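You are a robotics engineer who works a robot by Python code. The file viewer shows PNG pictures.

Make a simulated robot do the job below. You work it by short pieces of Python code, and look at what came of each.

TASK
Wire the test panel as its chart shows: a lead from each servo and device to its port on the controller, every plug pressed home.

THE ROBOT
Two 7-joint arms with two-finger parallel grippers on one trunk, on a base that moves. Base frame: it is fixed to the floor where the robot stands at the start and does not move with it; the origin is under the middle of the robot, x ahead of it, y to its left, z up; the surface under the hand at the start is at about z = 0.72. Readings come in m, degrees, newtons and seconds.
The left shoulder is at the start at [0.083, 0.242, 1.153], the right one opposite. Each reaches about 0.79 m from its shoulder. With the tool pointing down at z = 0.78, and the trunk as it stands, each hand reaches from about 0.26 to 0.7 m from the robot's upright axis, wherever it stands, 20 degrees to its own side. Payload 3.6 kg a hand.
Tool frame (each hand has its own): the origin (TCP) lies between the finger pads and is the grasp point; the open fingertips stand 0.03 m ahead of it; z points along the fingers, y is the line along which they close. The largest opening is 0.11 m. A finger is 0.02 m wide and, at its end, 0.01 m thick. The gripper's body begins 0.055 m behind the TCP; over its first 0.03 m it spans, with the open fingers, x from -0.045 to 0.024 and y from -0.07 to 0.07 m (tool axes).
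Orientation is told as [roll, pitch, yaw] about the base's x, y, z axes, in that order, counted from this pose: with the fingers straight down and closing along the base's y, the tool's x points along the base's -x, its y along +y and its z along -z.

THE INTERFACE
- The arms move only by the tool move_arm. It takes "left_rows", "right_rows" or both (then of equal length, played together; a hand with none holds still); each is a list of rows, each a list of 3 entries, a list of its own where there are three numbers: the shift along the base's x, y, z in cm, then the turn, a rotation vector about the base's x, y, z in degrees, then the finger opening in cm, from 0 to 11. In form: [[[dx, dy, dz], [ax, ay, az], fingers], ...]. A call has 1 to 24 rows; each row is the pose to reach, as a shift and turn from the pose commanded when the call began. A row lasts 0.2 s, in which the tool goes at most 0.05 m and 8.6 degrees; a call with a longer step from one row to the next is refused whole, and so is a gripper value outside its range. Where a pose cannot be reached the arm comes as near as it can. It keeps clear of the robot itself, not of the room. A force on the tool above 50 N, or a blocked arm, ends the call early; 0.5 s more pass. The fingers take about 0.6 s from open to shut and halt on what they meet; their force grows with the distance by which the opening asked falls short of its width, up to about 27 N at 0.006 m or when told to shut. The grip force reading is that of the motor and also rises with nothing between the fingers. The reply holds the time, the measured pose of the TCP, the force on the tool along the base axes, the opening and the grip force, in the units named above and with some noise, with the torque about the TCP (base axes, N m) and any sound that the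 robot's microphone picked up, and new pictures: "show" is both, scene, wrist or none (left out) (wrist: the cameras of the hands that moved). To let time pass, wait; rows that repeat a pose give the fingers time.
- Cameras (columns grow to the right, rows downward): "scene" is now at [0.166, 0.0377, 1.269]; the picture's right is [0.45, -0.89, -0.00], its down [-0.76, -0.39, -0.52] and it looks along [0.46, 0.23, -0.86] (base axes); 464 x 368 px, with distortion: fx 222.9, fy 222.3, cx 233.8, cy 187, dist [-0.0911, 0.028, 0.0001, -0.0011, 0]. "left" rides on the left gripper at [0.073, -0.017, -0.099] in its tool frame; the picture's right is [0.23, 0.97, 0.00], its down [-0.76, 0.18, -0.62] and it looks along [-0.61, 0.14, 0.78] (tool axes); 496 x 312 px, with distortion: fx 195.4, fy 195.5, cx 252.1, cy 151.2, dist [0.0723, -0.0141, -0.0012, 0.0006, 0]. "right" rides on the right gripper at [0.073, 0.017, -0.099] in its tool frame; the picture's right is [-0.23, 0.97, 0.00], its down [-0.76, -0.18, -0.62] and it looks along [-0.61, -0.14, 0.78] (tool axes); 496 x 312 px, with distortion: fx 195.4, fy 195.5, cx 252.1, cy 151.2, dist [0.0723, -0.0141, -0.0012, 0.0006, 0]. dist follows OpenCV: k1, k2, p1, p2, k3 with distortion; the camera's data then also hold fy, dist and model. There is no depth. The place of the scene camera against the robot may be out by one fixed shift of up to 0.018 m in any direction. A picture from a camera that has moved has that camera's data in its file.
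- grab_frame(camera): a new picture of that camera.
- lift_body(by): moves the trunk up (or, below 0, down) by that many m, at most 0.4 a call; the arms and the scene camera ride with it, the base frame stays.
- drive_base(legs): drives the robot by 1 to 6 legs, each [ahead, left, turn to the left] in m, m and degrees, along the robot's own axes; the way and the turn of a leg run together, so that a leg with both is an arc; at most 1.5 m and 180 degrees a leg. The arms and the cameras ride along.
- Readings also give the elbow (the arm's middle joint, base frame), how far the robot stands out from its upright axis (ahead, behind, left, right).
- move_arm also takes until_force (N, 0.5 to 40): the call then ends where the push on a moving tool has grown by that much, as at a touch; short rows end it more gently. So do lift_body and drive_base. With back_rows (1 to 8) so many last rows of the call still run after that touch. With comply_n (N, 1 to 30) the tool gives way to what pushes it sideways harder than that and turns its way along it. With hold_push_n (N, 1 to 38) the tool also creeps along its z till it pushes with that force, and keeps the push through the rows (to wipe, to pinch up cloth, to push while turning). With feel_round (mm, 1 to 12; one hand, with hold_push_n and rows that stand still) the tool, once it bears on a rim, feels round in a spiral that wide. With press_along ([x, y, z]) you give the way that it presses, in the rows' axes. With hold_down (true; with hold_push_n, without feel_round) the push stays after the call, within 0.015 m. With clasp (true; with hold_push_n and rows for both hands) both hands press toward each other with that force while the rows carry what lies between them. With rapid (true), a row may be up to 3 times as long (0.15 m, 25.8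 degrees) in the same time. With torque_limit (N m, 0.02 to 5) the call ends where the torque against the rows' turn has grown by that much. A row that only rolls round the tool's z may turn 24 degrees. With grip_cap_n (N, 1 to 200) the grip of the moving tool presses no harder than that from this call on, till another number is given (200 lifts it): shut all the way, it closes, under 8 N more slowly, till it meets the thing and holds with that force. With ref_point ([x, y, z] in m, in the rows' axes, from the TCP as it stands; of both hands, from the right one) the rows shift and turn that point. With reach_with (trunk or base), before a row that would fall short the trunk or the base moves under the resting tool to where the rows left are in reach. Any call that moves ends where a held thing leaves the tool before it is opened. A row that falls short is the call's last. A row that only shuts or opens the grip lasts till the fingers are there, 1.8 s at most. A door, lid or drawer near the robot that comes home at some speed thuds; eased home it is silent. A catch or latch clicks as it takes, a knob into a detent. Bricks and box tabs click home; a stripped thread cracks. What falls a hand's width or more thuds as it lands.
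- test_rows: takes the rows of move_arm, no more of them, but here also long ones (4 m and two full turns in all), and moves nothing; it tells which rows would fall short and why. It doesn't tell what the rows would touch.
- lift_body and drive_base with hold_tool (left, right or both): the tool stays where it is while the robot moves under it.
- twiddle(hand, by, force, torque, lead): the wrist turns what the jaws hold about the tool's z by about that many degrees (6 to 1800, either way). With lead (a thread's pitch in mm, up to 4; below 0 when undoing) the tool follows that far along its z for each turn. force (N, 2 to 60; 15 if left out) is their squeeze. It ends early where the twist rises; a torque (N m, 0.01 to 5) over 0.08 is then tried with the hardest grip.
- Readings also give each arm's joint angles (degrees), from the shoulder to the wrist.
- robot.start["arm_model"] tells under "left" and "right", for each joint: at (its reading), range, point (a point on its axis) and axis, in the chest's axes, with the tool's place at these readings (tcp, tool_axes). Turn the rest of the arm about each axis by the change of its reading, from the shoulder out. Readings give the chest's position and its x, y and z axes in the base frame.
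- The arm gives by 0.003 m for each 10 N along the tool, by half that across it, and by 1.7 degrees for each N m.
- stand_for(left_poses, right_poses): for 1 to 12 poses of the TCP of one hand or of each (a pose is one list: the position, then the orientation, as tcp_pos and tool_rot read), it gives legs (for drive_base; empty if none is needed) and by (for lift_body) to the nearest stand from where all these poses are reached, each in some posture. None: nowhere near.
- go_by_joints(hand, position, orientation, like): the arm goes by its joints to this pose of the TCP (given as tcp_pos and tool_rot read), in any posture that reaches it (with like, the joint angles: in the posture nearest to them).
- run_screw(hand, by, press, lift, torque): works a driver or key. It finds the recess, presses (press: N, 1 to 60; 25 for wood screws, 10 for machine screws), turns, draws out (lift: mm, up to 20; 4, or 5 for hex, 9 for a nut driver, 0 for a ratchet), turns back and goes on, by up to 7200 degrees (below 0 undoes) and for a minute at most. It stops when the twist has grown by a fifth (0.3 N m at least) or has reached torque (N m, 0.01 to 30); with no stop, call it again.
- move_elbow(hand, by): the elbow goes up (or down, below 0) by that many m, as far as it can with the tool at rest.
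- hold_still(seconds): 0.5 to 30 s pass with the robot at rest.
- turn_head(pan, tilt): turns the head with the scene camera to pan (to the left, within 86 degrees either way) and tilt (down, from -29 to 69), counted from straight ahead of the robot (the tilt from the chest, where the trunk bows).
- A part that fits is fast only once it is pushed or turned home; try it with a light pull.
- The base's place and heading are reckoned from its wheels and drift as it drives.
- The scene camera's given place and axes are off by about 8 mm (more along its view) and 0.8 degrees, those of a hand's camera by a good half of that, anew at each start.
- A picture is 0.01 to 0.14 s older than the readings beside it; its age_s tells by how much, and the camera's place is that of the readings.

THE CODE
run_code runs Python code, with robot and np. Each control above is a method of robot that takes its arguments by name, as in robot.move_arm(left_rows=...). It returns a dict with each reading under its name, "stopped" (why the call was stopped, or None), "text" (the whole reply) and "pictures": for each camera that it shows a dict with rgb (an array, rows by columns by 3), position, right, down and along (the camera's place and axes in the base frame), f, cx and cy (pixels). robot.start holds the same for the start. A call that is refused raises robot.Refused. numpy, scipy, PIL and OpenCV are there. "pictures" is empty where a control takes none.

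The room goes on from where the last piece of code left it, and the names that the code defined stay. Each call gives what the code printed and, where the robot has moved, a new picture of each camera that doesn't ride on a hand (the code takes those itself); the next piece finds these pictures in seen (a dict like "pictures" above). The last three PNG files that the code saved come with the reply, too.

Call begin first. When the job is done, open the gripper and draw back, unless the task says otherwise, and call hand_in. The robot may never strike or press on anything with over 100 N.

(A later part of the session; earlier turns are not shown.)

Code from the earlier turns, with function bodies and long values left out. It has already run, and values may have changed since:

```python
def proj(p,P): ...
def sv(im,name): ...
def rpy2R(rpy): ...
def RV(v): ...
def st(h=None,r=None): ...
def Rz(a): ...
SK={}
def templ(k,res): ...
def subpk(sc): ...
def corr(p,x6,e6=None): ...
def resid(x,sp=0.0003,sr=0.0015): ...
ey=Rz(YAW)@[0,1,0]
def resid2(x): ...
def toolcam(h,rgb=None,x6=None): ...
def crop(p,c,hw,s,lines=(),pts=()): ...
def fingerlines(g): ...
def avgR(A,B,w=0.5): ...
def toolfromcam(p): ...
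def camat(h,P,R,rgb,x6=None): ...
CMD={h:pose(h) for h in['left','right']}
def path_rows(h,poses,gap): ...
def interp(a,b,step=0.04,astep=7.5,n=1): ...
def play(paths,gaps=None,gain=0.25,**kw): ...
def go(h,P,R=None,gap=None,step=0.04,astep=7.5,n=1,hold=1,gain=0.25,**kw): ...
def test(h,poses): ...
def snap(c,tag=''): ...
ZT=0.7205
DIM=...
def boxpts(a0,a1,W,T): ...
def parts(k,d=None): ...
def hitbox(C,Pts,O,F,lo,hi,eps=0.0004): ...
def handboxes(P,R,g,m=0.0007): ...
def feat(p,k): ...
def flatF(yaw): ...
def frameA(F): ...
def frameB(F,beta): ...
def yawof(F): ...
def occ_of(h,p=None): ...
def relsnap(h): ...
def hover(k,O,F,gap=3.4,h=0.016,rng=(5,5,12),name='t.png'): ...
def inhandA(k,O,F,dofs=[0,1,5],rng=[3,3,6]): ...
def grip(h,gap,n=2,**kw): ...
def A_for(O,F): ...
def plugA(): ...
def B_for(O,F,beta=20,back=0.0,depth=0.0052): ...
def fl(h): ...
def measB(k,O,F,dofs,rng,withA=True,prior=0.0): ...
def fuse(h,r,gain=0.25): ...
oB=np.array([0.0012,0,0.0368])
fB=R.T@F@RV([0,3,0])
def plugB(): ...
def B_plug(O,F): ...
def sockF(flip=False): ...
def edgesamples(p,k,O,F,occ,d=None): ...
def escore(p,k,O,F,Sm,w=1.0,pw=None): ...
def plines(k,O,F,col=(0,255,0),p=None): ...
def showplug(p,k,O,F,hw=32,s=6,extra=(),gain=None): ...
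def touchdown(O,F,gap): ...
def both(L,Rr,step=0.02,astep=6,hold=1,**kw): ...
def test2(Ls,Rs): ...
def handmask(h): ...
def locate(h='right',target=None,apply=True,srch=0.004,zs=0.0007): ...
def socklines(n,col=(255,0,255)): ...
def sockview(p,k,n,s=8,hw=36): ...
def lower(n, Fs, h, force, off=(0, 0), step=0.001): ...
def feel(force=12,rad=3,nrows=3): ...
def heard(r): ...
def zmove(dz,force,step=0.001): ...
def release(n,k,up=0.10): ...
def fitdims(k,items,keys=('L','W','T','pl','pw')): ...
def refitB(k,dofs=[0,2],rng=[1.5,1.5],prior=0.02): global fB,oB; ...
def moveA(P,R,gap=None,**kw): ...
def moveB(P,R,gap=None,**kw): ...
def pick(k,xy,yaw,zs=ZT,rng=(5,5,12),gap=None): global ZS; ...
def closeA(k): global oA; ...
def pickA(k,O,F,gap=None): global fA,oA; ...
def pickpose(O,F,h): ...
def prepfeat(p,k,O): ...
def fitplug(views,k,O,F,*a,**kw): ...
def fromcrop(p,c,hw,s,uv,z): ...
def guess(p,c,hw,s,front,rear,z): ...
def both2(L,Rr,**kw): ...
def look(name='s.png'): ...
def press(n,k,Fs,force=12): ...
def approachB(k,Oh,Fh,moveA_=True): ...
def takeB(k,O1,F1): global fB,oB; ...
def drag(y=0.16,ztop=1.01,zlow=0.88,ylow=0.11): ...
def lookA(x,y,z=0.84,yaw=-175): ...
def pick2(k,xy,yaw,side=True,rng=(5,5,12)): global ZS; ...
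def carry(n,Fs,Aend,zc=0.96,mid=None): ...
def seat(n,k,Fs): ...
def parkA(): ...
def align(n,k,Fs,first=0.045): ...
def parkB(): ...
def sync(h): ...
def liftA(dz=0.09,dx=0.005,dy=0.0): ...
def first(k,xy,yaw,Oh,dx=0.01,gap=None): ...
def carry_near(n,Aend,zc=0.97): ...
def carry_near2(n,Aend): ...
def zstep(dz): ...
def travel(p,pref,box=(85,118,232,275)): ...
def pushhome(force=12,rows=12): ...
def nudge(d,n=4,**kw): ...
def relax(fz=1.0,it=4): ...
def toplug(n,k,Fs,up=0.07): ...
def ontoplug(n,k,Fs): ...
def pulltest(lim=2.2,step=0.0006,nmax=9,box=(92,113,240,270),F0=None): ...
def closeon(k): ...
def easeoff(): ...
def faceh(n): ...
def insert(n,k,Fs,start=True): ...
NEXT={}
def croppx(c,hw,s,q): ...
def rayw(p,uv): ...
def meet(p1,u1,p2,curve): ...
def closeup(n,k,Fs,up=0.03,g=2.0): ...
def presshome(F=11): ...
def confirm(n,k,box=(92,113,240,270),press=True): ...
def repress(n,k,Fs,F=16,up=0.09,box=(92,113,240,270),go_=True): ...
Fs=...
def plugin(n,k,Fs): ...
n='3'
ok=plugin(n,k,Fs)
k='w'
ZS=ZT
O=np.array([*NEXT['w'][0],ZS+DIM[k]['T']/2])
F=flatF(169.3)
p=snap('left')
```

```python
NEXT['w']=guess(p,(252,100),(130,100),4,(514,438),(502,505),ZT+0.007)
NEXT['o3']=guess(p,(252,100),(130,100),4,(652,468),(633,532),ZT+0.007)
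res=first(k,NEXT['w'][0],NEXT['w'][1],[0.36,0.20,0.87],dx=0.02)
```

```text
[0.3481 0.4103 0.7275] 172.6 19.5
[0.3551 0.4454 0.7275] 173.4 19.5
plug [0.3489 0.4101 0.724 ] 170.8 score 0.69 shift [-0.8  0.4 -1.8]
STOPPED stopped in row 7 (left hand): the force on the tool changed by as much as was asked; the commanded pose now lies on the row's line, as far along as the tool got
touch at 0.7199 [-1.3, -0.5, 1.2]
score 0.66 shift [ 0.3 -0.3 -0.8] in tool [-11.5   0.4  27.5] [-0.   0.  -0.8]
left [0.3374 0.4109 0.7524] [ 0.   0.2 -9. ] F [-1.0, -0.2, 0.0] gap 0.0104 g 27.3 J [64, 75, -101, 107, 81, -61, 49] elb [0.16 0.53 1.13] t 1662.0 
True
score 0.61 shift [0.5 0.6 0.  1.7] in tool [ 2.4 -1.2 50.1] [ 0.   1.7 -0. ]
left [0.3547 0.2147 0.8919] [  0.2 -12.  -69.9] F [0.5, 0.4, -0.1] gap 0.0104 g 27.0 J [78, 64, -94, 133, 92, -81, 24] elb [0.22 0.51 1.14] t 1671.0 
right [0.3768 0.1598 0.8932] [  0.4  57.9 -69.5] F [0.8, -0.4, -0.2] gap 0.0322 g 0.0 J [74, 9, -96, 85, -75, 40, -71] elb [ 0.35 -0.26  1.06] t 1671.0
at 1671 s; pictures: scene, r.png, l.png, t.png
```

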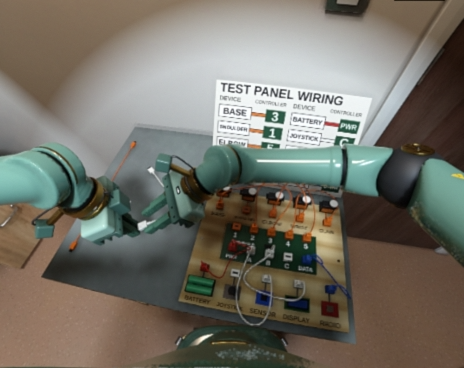

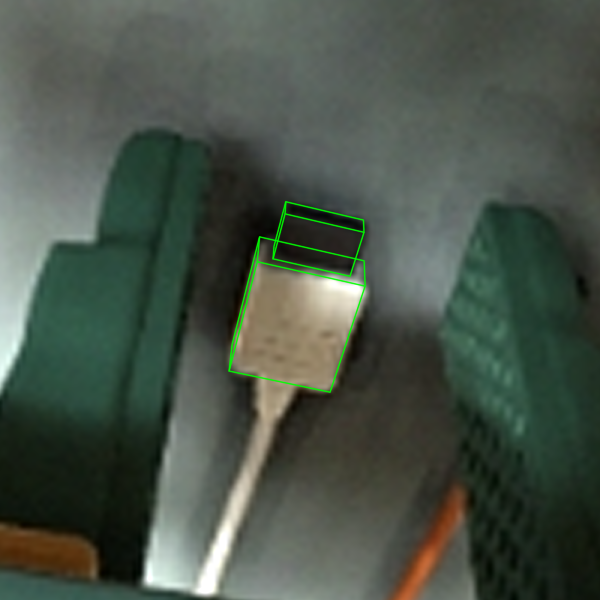

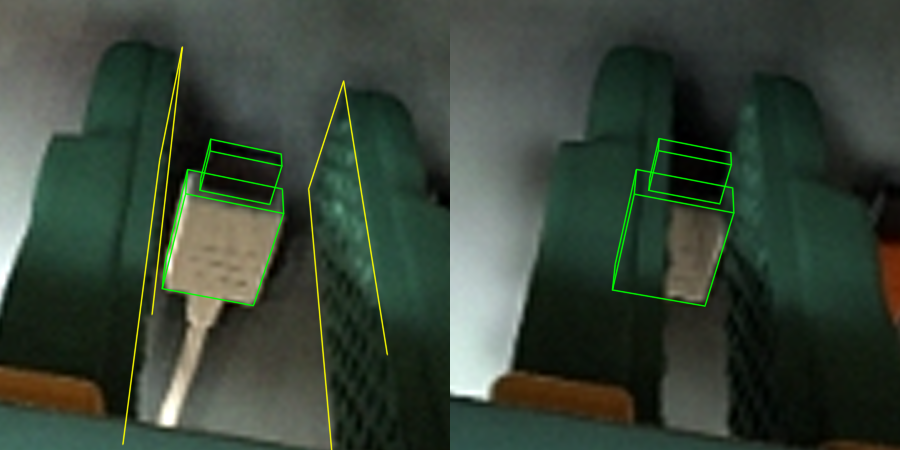

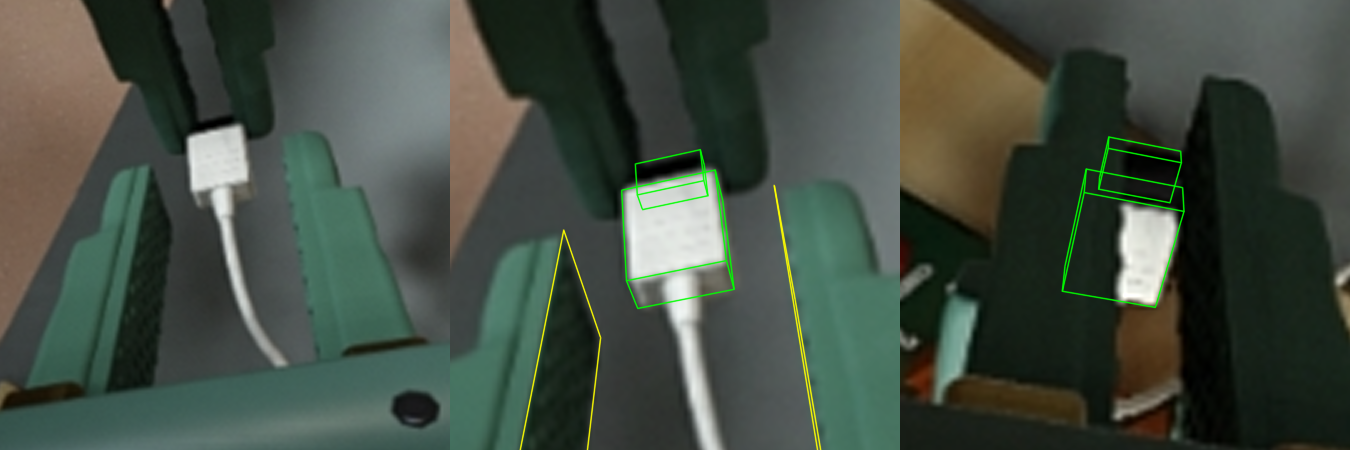

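```python
if takeB(k,*res):
    drag(0.18,1.0,0.88,0.12); p=lookA(0.54,0.21)
```

```text
score 0.59 shift [ 0.3  0.  -0.7] in tool [ 1.5 -0.  40.1] [ 0.   1.7 -0. ]
right [0.3715 0.1705 0.887 ] [  0.5  58.3 -69.4] F [-0.5, 0.9, 0.3] gap 0.0148 g 26.9 J [73, 7, -97, 84, -75, 39, -71] elb [ 0.35 -0.25  1.06] t 1673.4 
left [0.3525 0.2163 0.8927] [  0.2 -12.  -69.9] F [0.0, 0.4, -0.2] gap 0.0505 g 0.1 J [78, 64, -94, 133, 92, -81, 24] elb [0.22 0.51 1.14] t 1674.4 
in B [ 1.8 -0.  36.4] beta 16.7 score 0.58
left [0.5398 0.2094 0.8379] [-2.000e-01 -1.000e-01 -1.749e+02] F [0.3, -0.4, -0.3] gap 0.0796 g 0.0 J [76, 34, -86, 80, 102, -94, -100] elb [0.33 0.39 1.09] t 1687.3 
right [0.3106 0.1147 0.9162] [  0.1  11.6 -29.8] F [-0.4, 0.2, 0.5] gap 0.0148 g 27.2 J [106, -9, -114, 96, -92, 67, -71] elb [ 0.37 -0.17  1.22] t 1687.3
at 1687 s; pictures: scene, t.png, l.png
```

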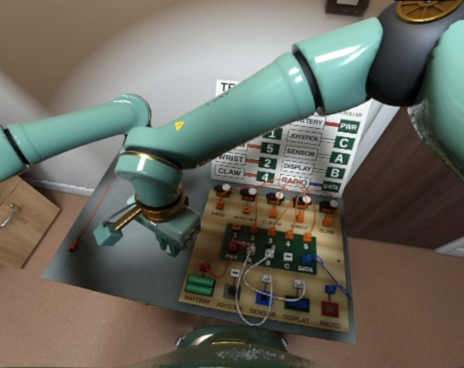

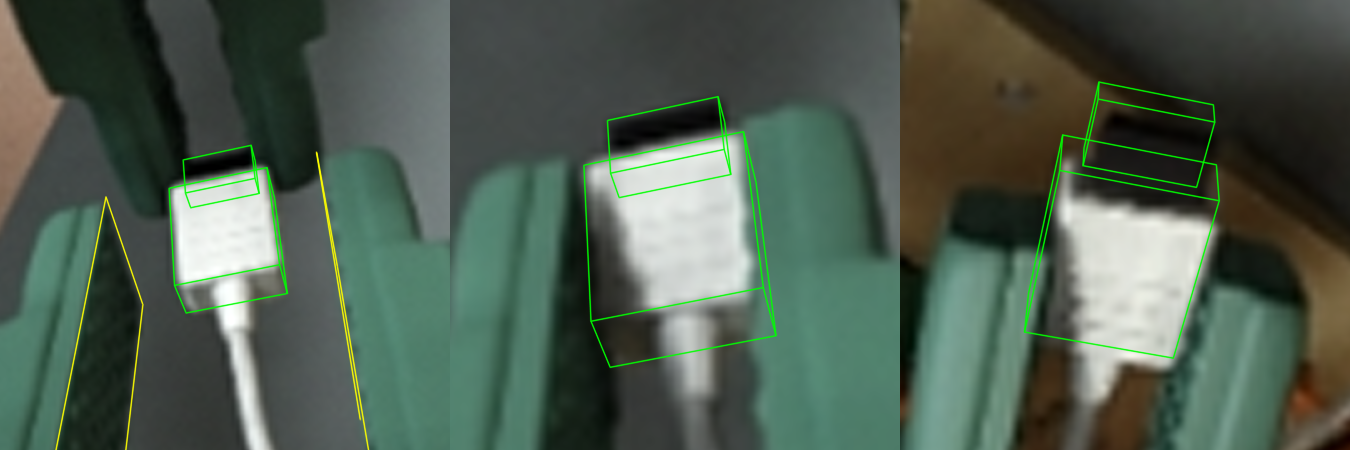

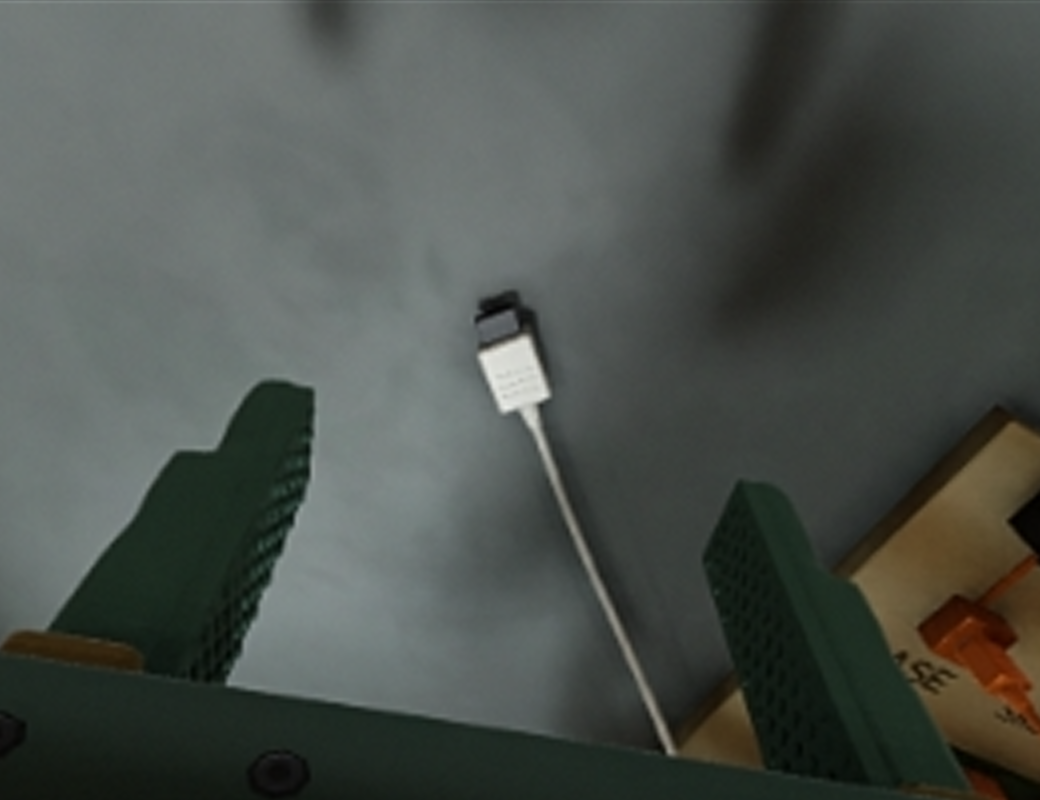

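```python
xy,yaw=guess(p,(252,100),(130,100),4,(503,345),(525,405),ZT+DIM[k]['T'])
ok=pick2(k,xy,yaw); print(ok)
n='JOYSTICK'
for fl_ in (False,):
    Fs=sockF(fl_); print(test('right',[B_plug(SK[n]+[0,0.05,0.14],Fs),B_plug(SK[n]+[0,0,0.10],Fs),B_plug(SK[n]+[0,0,0.04],Fs),B_plug(SK[n]+[0,0,-0.005],Fs)]))
    P,R=B_plug(SK[n],Fs); print(test('right',[(P,R),(P-R[:,2]*0.035,R),(P-R[:,2]*0.035+[0,0,0.1],R)]))
```

```text
[0.5335 0.2135 0.7275] 37.3 18.7
plug [0.5327 0.2151 0.724 ] 41.8 score 0.51 shift [0.3 1.1 4.5]
side fit [ 1.4 -1.6 -7.6] 0.67
STOPPED stopped in row 9 (left hand): the force on the tool changed by as much as was asked; the commanded pose now lies on the row's line, as far along as the tool got
touch at 0.7204 [-0.3, 0.7, 0.1]
score 0.53 shift [-0.9 -1.3  0.7] in tool [-12.7   1.2  27.5] [-0.  -0.   0.7]
score 0.55 shift [ 0.7  0.9 -1.5] in tool [-11.1  -0.7  27.5] [-0.  -0.  -1.5]
score 0.52 shift [ 0.  -0.5  1.3] in tool [-11.8   0.3  27.5] [0.  0.  1.3]
left [0.5415 0.2231 0.7514] [ 1.00e-01 -2.00e-01 -1.39e+02] F [-0.2, -0.4, 0.8] gap 0.0103 g 26.8 J [68, 30, -88, 66, 94, -82, -76] elb [0.32 0.37 1.05] t 1700.5 
True
right hand would fall short: row 1, 2, 3, 4 (row 1: the arm would meet the robot's body; short by 0.008 m and 3.0 degrees; another posture of the arm reaches the last pose; with reach_with the robot looks for a place from which the rows are in reach)
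right hand would fall short: row 2, 3 (row 2: the arm would meet the robot's body; short by 0.012 m and 0.0 degrees; the last pose is in reach with the trunk moved by 0.1 m; with reach_with the robot looks for a place from which the rows are in reach)
at 1701 s; pictures: scene, r.png, t.png
```

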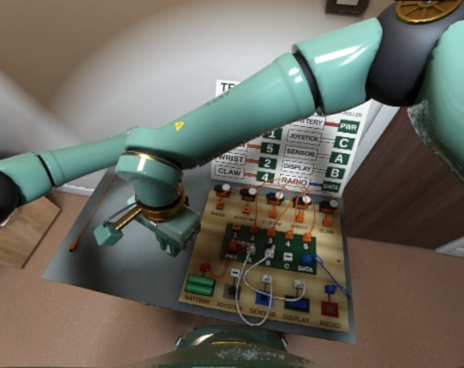

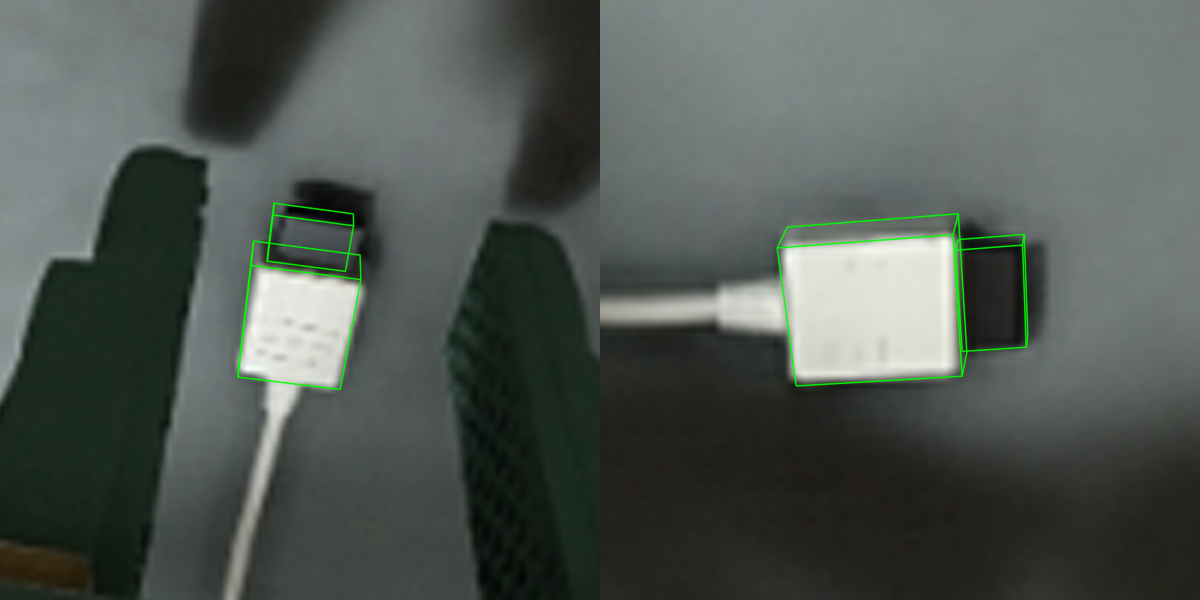

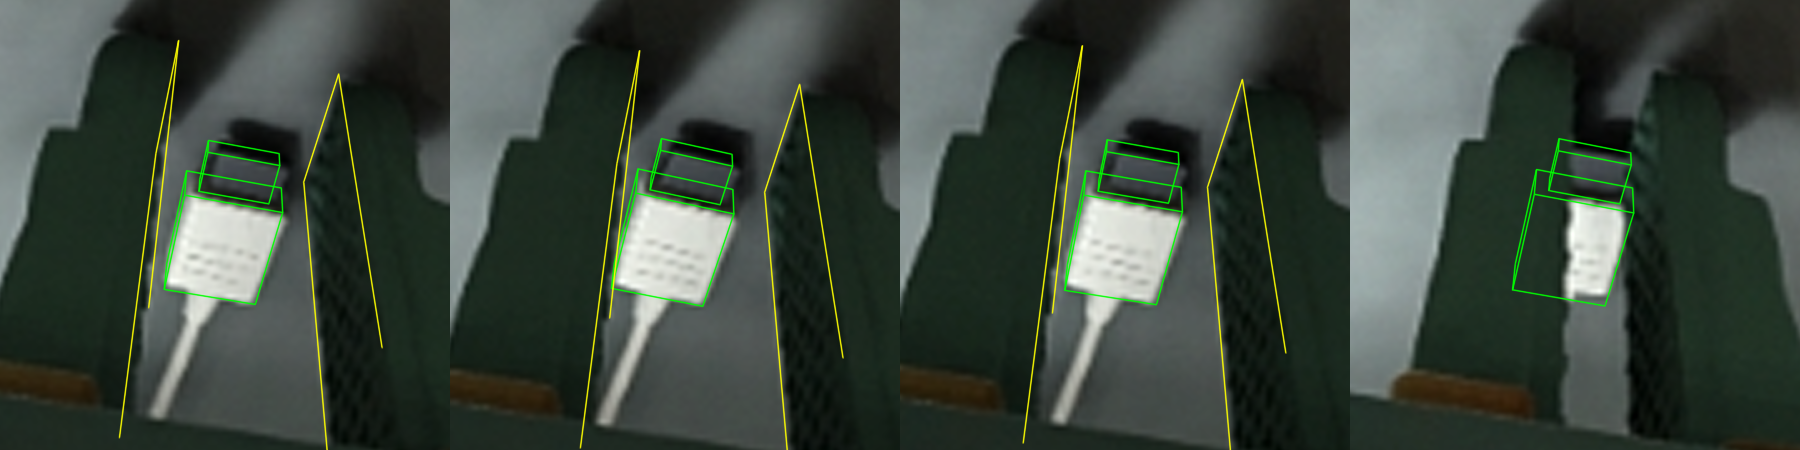

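```python
n='C'; Fs=sockF(True)
liftA(0.10,-0.01)
both2(A_for(np.array([0.46,0.18,0.97]),Rz(45)@RV([0,5,0])),B_plug(np.array([0.35,-0.03,0.97]),Rz(120)@RV([0,30,0])),hold=0)
carry_near2(n,[0.33,0.07,0.89])
moveA(*A_for(np.array([0.275,0.07,0.885]),Rz(95)@RV([0,8,0])),step=0.015)
p=snap('right'); sv(crop(p,(252,100),(200,100),3.5),'r.png'); look()
```

```text
left [0.3342 0.0871 0.9123] [   0.3  -11.9 -105.1] F [-0.2, 0.0, 0.7] gap 0.0103 g 26.8 J [85, 38, -97, 129, 100, -87, 12] elb [0.32 0.41 1.14] t 1712.1 
right [ 0.3448 -0.1478  0.8734] [ 1.000e-01 -1.650e+01  1.703e+02] F [-0.2, -1.2, -0.4] gap 0.0148 g 27.0 J [91, 39, -110, 116, -113, 85, 60] elb [ 0.33 -0.42  1.16] t 1712.1
at 1714 s; pictures: scene, l.png, r.png, s.png
```

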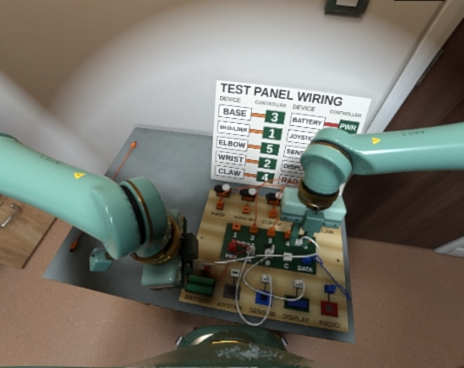

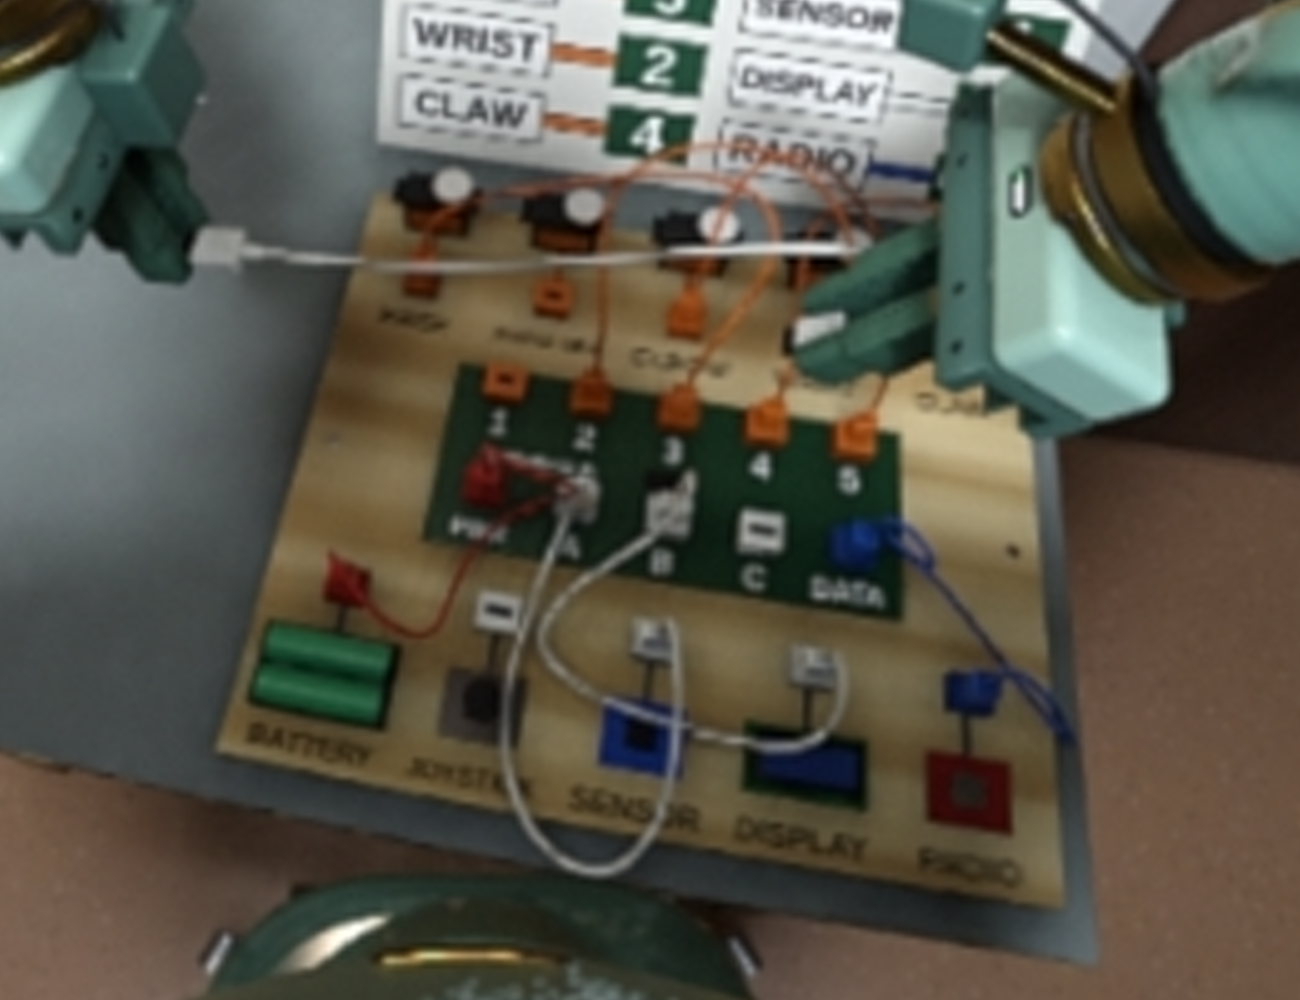

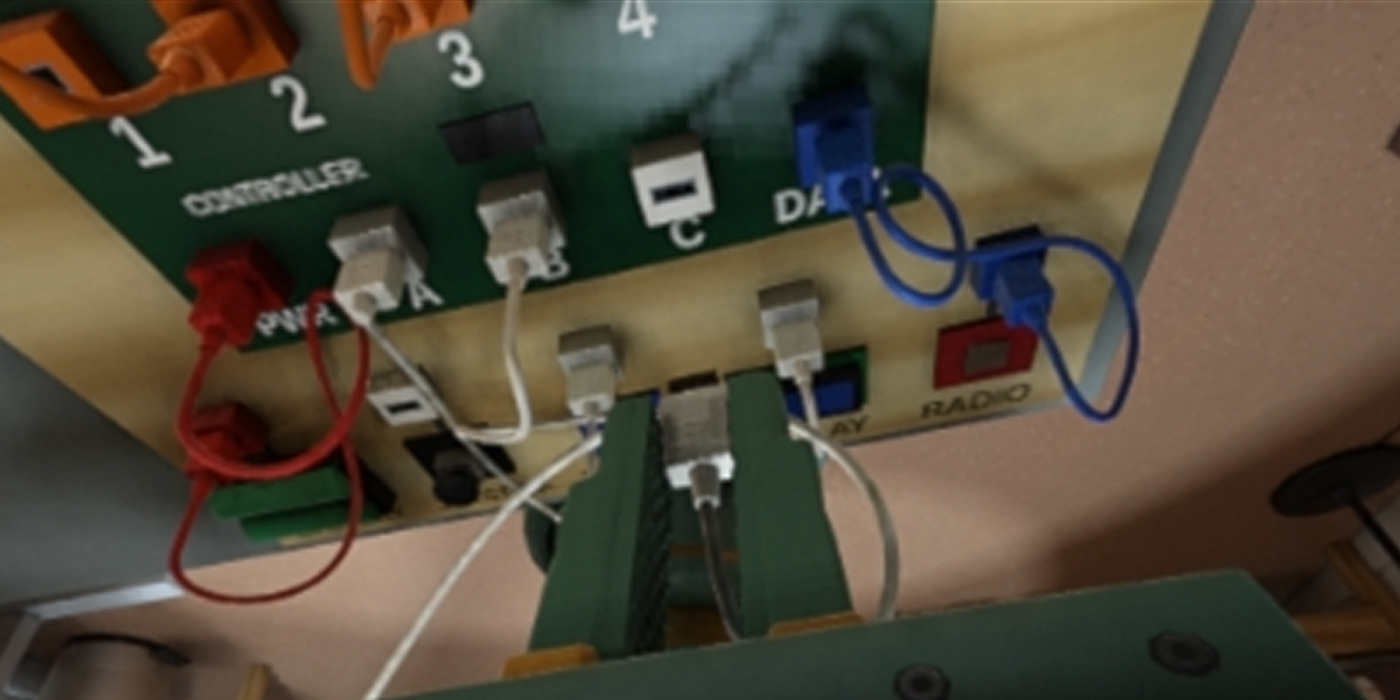

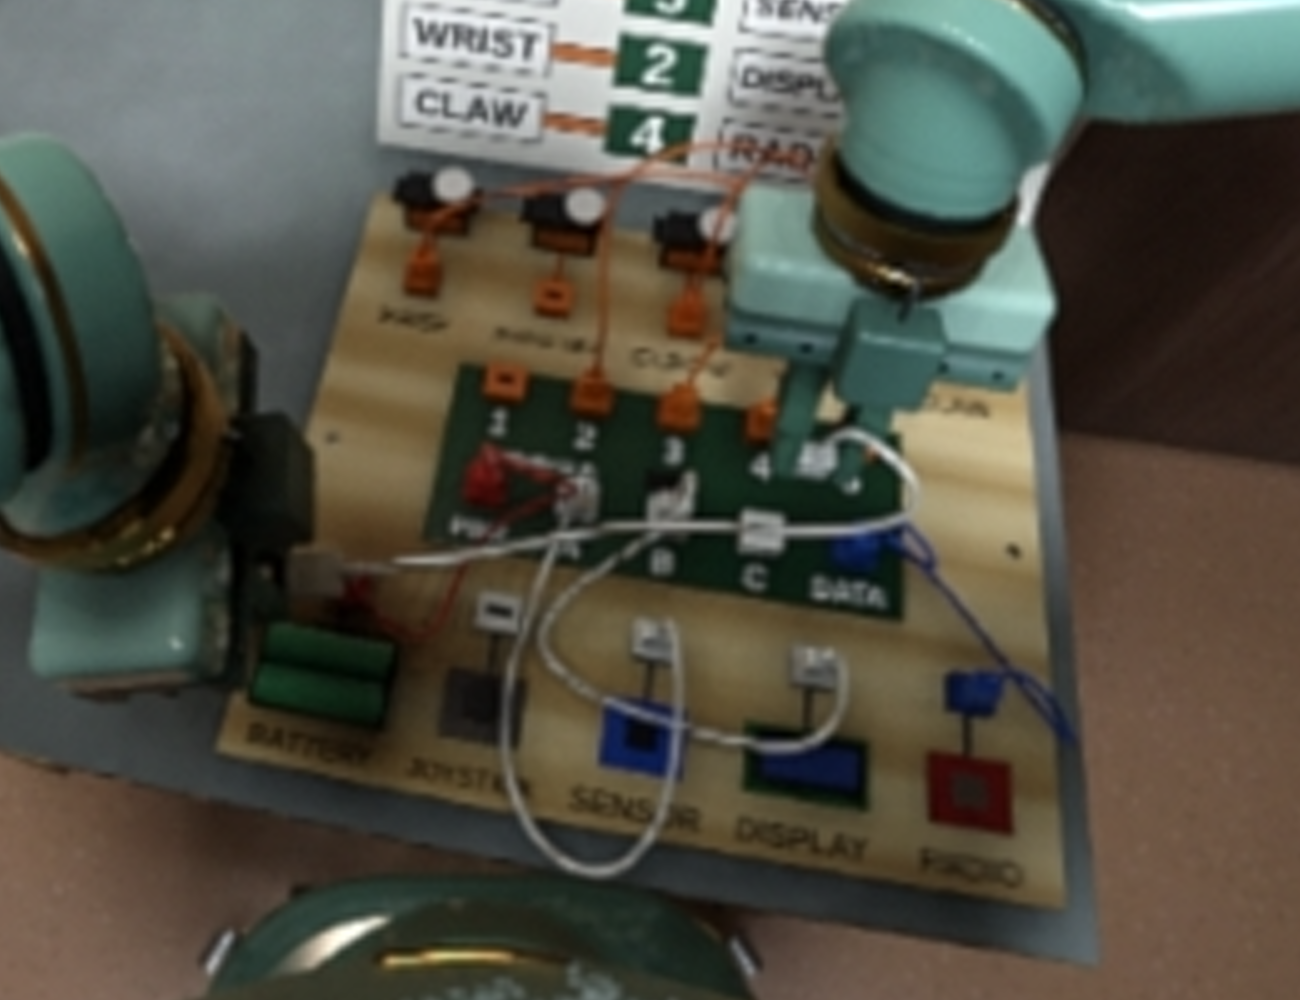

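```python
both2(A_for(np.array([0.275,0.05,0.88]),Rz(95)@RV([0,8,0])),B_plug(SK[n]+[0.003,0,0.05],Fs),hold=0)
align(n,k,Fs); print(np.round(oB*1000,1),np.degrees(np.arctan2(fB[0,0],fB[2,0]))); look()
```

```text
refit [-0.3  0.3] score 0.69
holes {'C': [-0.2, 0.3], 'JOYSTICK': [0.1, 0.7]} corr [ 0.  -0.3 -0.1]
holes {'JOYSTICK': [-1.0, -0.2]} corr [ 0.9  0.2 -0. ]
right [ 0.3443 -0.1463  0.798 ] [ 1.000e-01 -1.650e+01  1.699e+02] F [0.6, 0.6, 0.5] gap 0.0148 g 26.6 J [82, 36, -112, 107, -118, 78, 60] elb [ 0.32 -0.4   1.11] t 1718.7 
[ 2.   0.  35.9] 16.691797409494914
at 1719 s; pictures: scene, t.png, s.png
```

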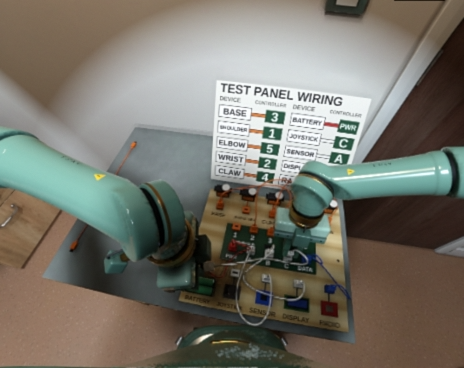

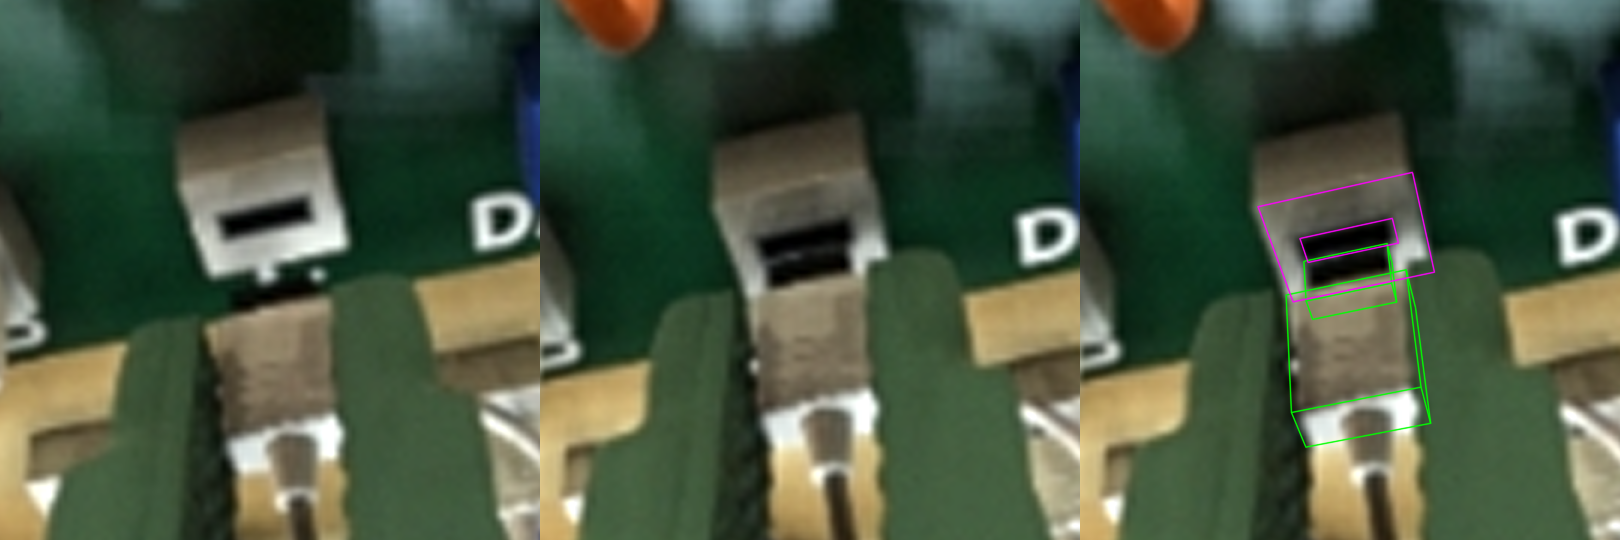

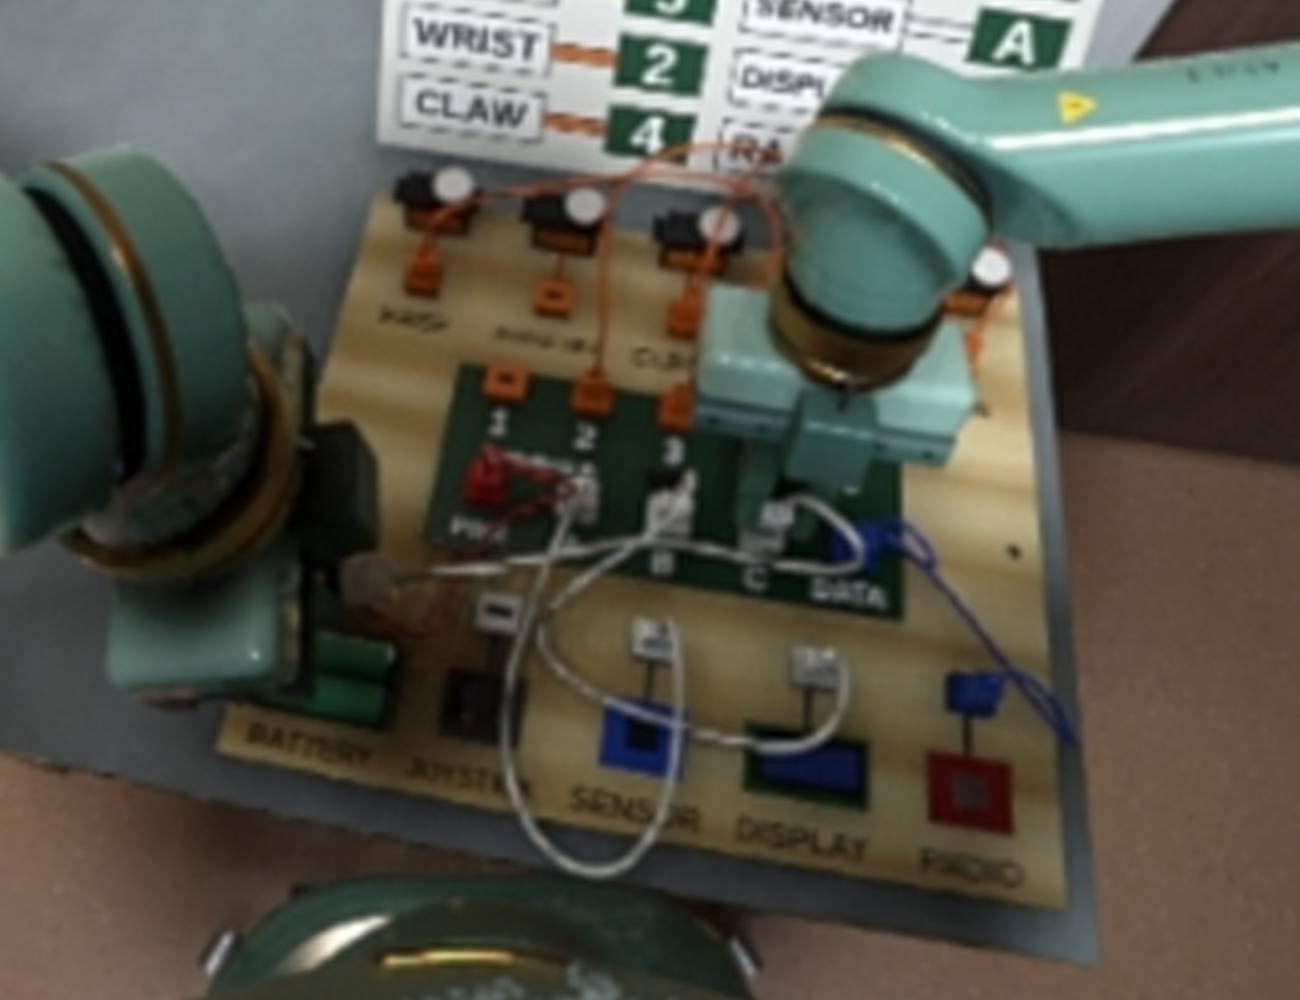

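```python
P,R=CMD['right']; CMD['right']=(P-0.0004*ey,R)
ok=plugin(n,k,Fs); look()
```

```text
10.3 [1.0, 0.5, -0.1]  | 8.1 [-0.2, -0.7, 0.7]  | 7.4 [-0.7, 0.0, 1.6]  | 7.1 [-0.1, 0.8, 3.0]  | 7.0 [-0.3, -0.6, 3.4]  | 5.7 [1.7, 0.6, 2.5]  | 5.7 [0.8, -1.5, 3.5]  | 4.6 [0.8, -0.6, 5.0]  | 3.0 [0.6, 0.0, 4.9]  | 2.8 [0.9, 0.1, 4.9] ['heard: snap'] | 
snap True h 2.8
-1.6 [1.4, 0.0, 5.3]  | -1.9 [1.2, -0.6, 6.2]  | -2.0 [0.0, -2.6, 10.7]  | -2.7 [-0.5, -0.8, 12.1]  | -2.7 [-1.1, 0.4, 16.1]  | 
left at [1.7, 1.5, 4.4]
h 0.2
right [ 0.3434 -0.1448  0.785 ] [ 1.00e-01 -1.68e+01  1.70e+02] F [-0.3, 0.6, -1.0] gap 0.023 g 0.2 J [82, 35, -114, 106, -117, 76, 60] elb [ 0.33 -0.4   1.11] t 1732.8 
[]
d [0. 0. 1.] F [0.0, -0.7, -0.2] T [0.01, 0.01, -0.02] [] 
right [ 0.3441 -0.145   0.7849] [  0.  -16.8 170. ] F [2.1, 0.3, 0.8] gap 0.0145 g 27.2 J [82, 35, -114, 106, -117, 76, 60] elb [ 0.33 -0.4   1.11] t 1734.7 
d [0.  0.  0.6] F [2.6, 0.8, -0.4] T [0.01, -0.08, 0.0] [] 
   z 0.4 pic (1.0, np.float32(0.06), np.float32(-0.01))
d [0.  0.  0.6] F [2.3, 0.3, -0.7] T [-0.01, -0.09, 0.0] [] 
   z 0.4 pic (1.0, np.float32(0.03), np.float32(-0.03))
d [0.  0.  0.6] F [2.1, 0.0, -2.9] T [0.01, -0.1, 0.02] [] 
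   z 0.5 pic (1.0, np.float32(0.12), np.float32(0.07))
   mean F [2.0, 0.3, -3.9]
HOLDS
d [ 0.   0.  -0.8] F [3.2, -0.2, -2.4] T [0.02, -0.16, -0.06] [] 
d [ 0.   0.  -0.8] F [2.6, 0.4, 1.4] T [-0.04, -0.09, 0.04] [] 
right [ 0.346 -0.146  0.785] [  0.  -16.7 170. ] F [0.3, -1.2, -0.7] gap 0.0296 g 0.1 J [82, 35, -114, 106, -117, 76, 60] elb [ 0.33 -0.4   1.11] t 1740.9 
holes {'JOYSTICK': [-3.1, -1.2]} corr [ 2.9  0.9 -0.1]
at 1748 s; pictures: scene, t.png, r.png, s.png
```

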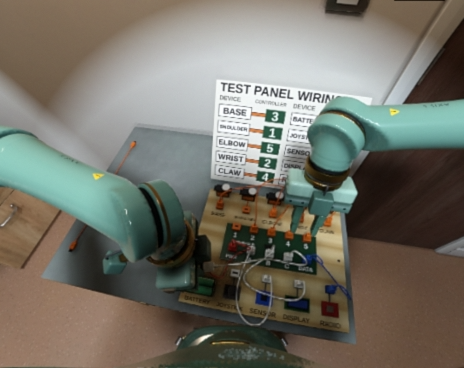

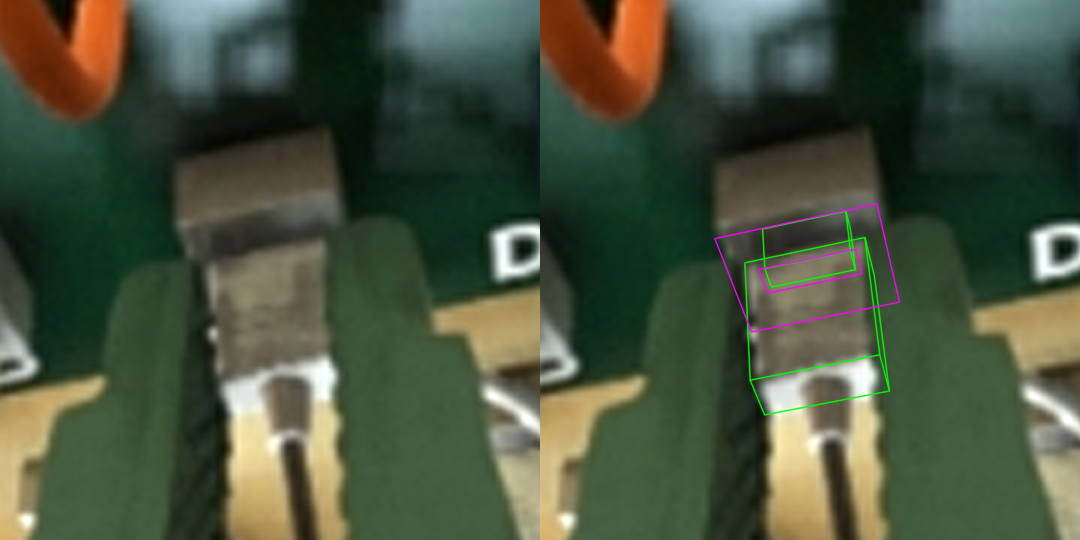

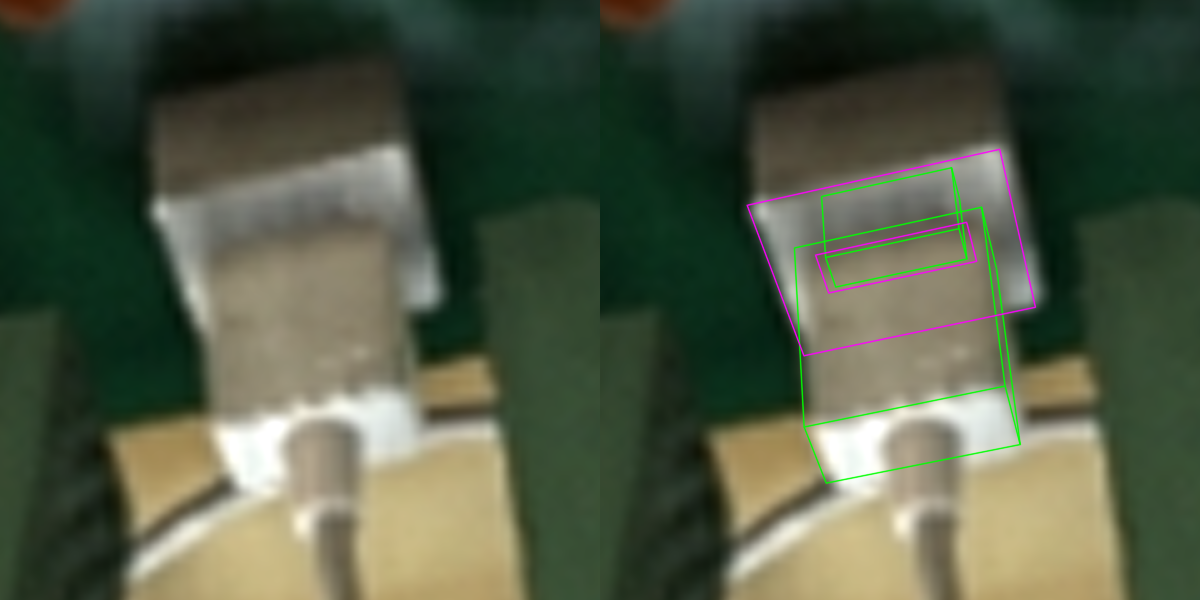

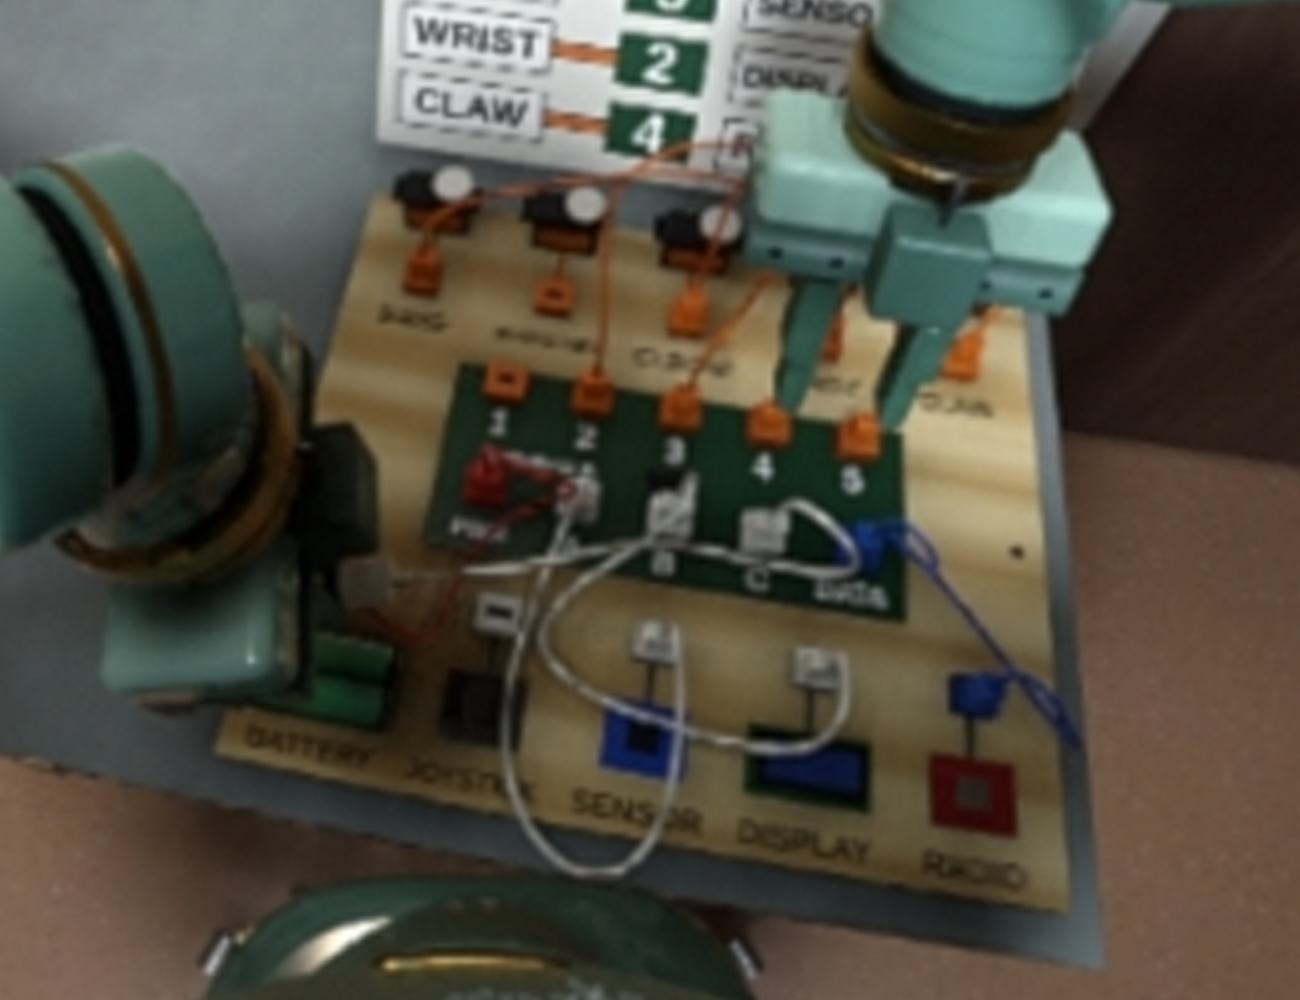

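```python
p=toplug('A','w',Fs,up=0.10)
P,R=B_plug(SK['A'],Fs); go('right',P-R[:,2]*0.012,R,step=0.006,hold=3,gain=0); p,d=locate('right','A')
c=proj(p,SK['A']+[0,0,0.005])[0]; q=dict(p,rgb=np.clip(np.asarray(p['rgb'])*1.3,0,255))
sv(np.hstack([crop(q,c,30,10),crop(q,c,30,10,plines('w',SK['A'],Fs,p=p)+socklines('A'))]),'r.png'); sv(crop(p,(252,120),(110,90),4),'l.png')
```

```text
holes {'1': [-0.2, 1.2]} corr [-0.  -1.2 -0. ]
right [ 0.3716 -0.0538  0.8169] [ 1.000e-01 -1.680e+01  1.704e+02] F [-0.3, 0.0, 0.1] gap 0.0296 g 0.1 J [84, 20, -108, 97, -113, 82, 62] elb [ 0.36 -0.32  1.11] t 1752.3 
holes {'1': [0.4, -0.0]} corr [-0.4  0.1  0. ]
at 1754 s; pictures: scene, t.png, r.png, l.png
```

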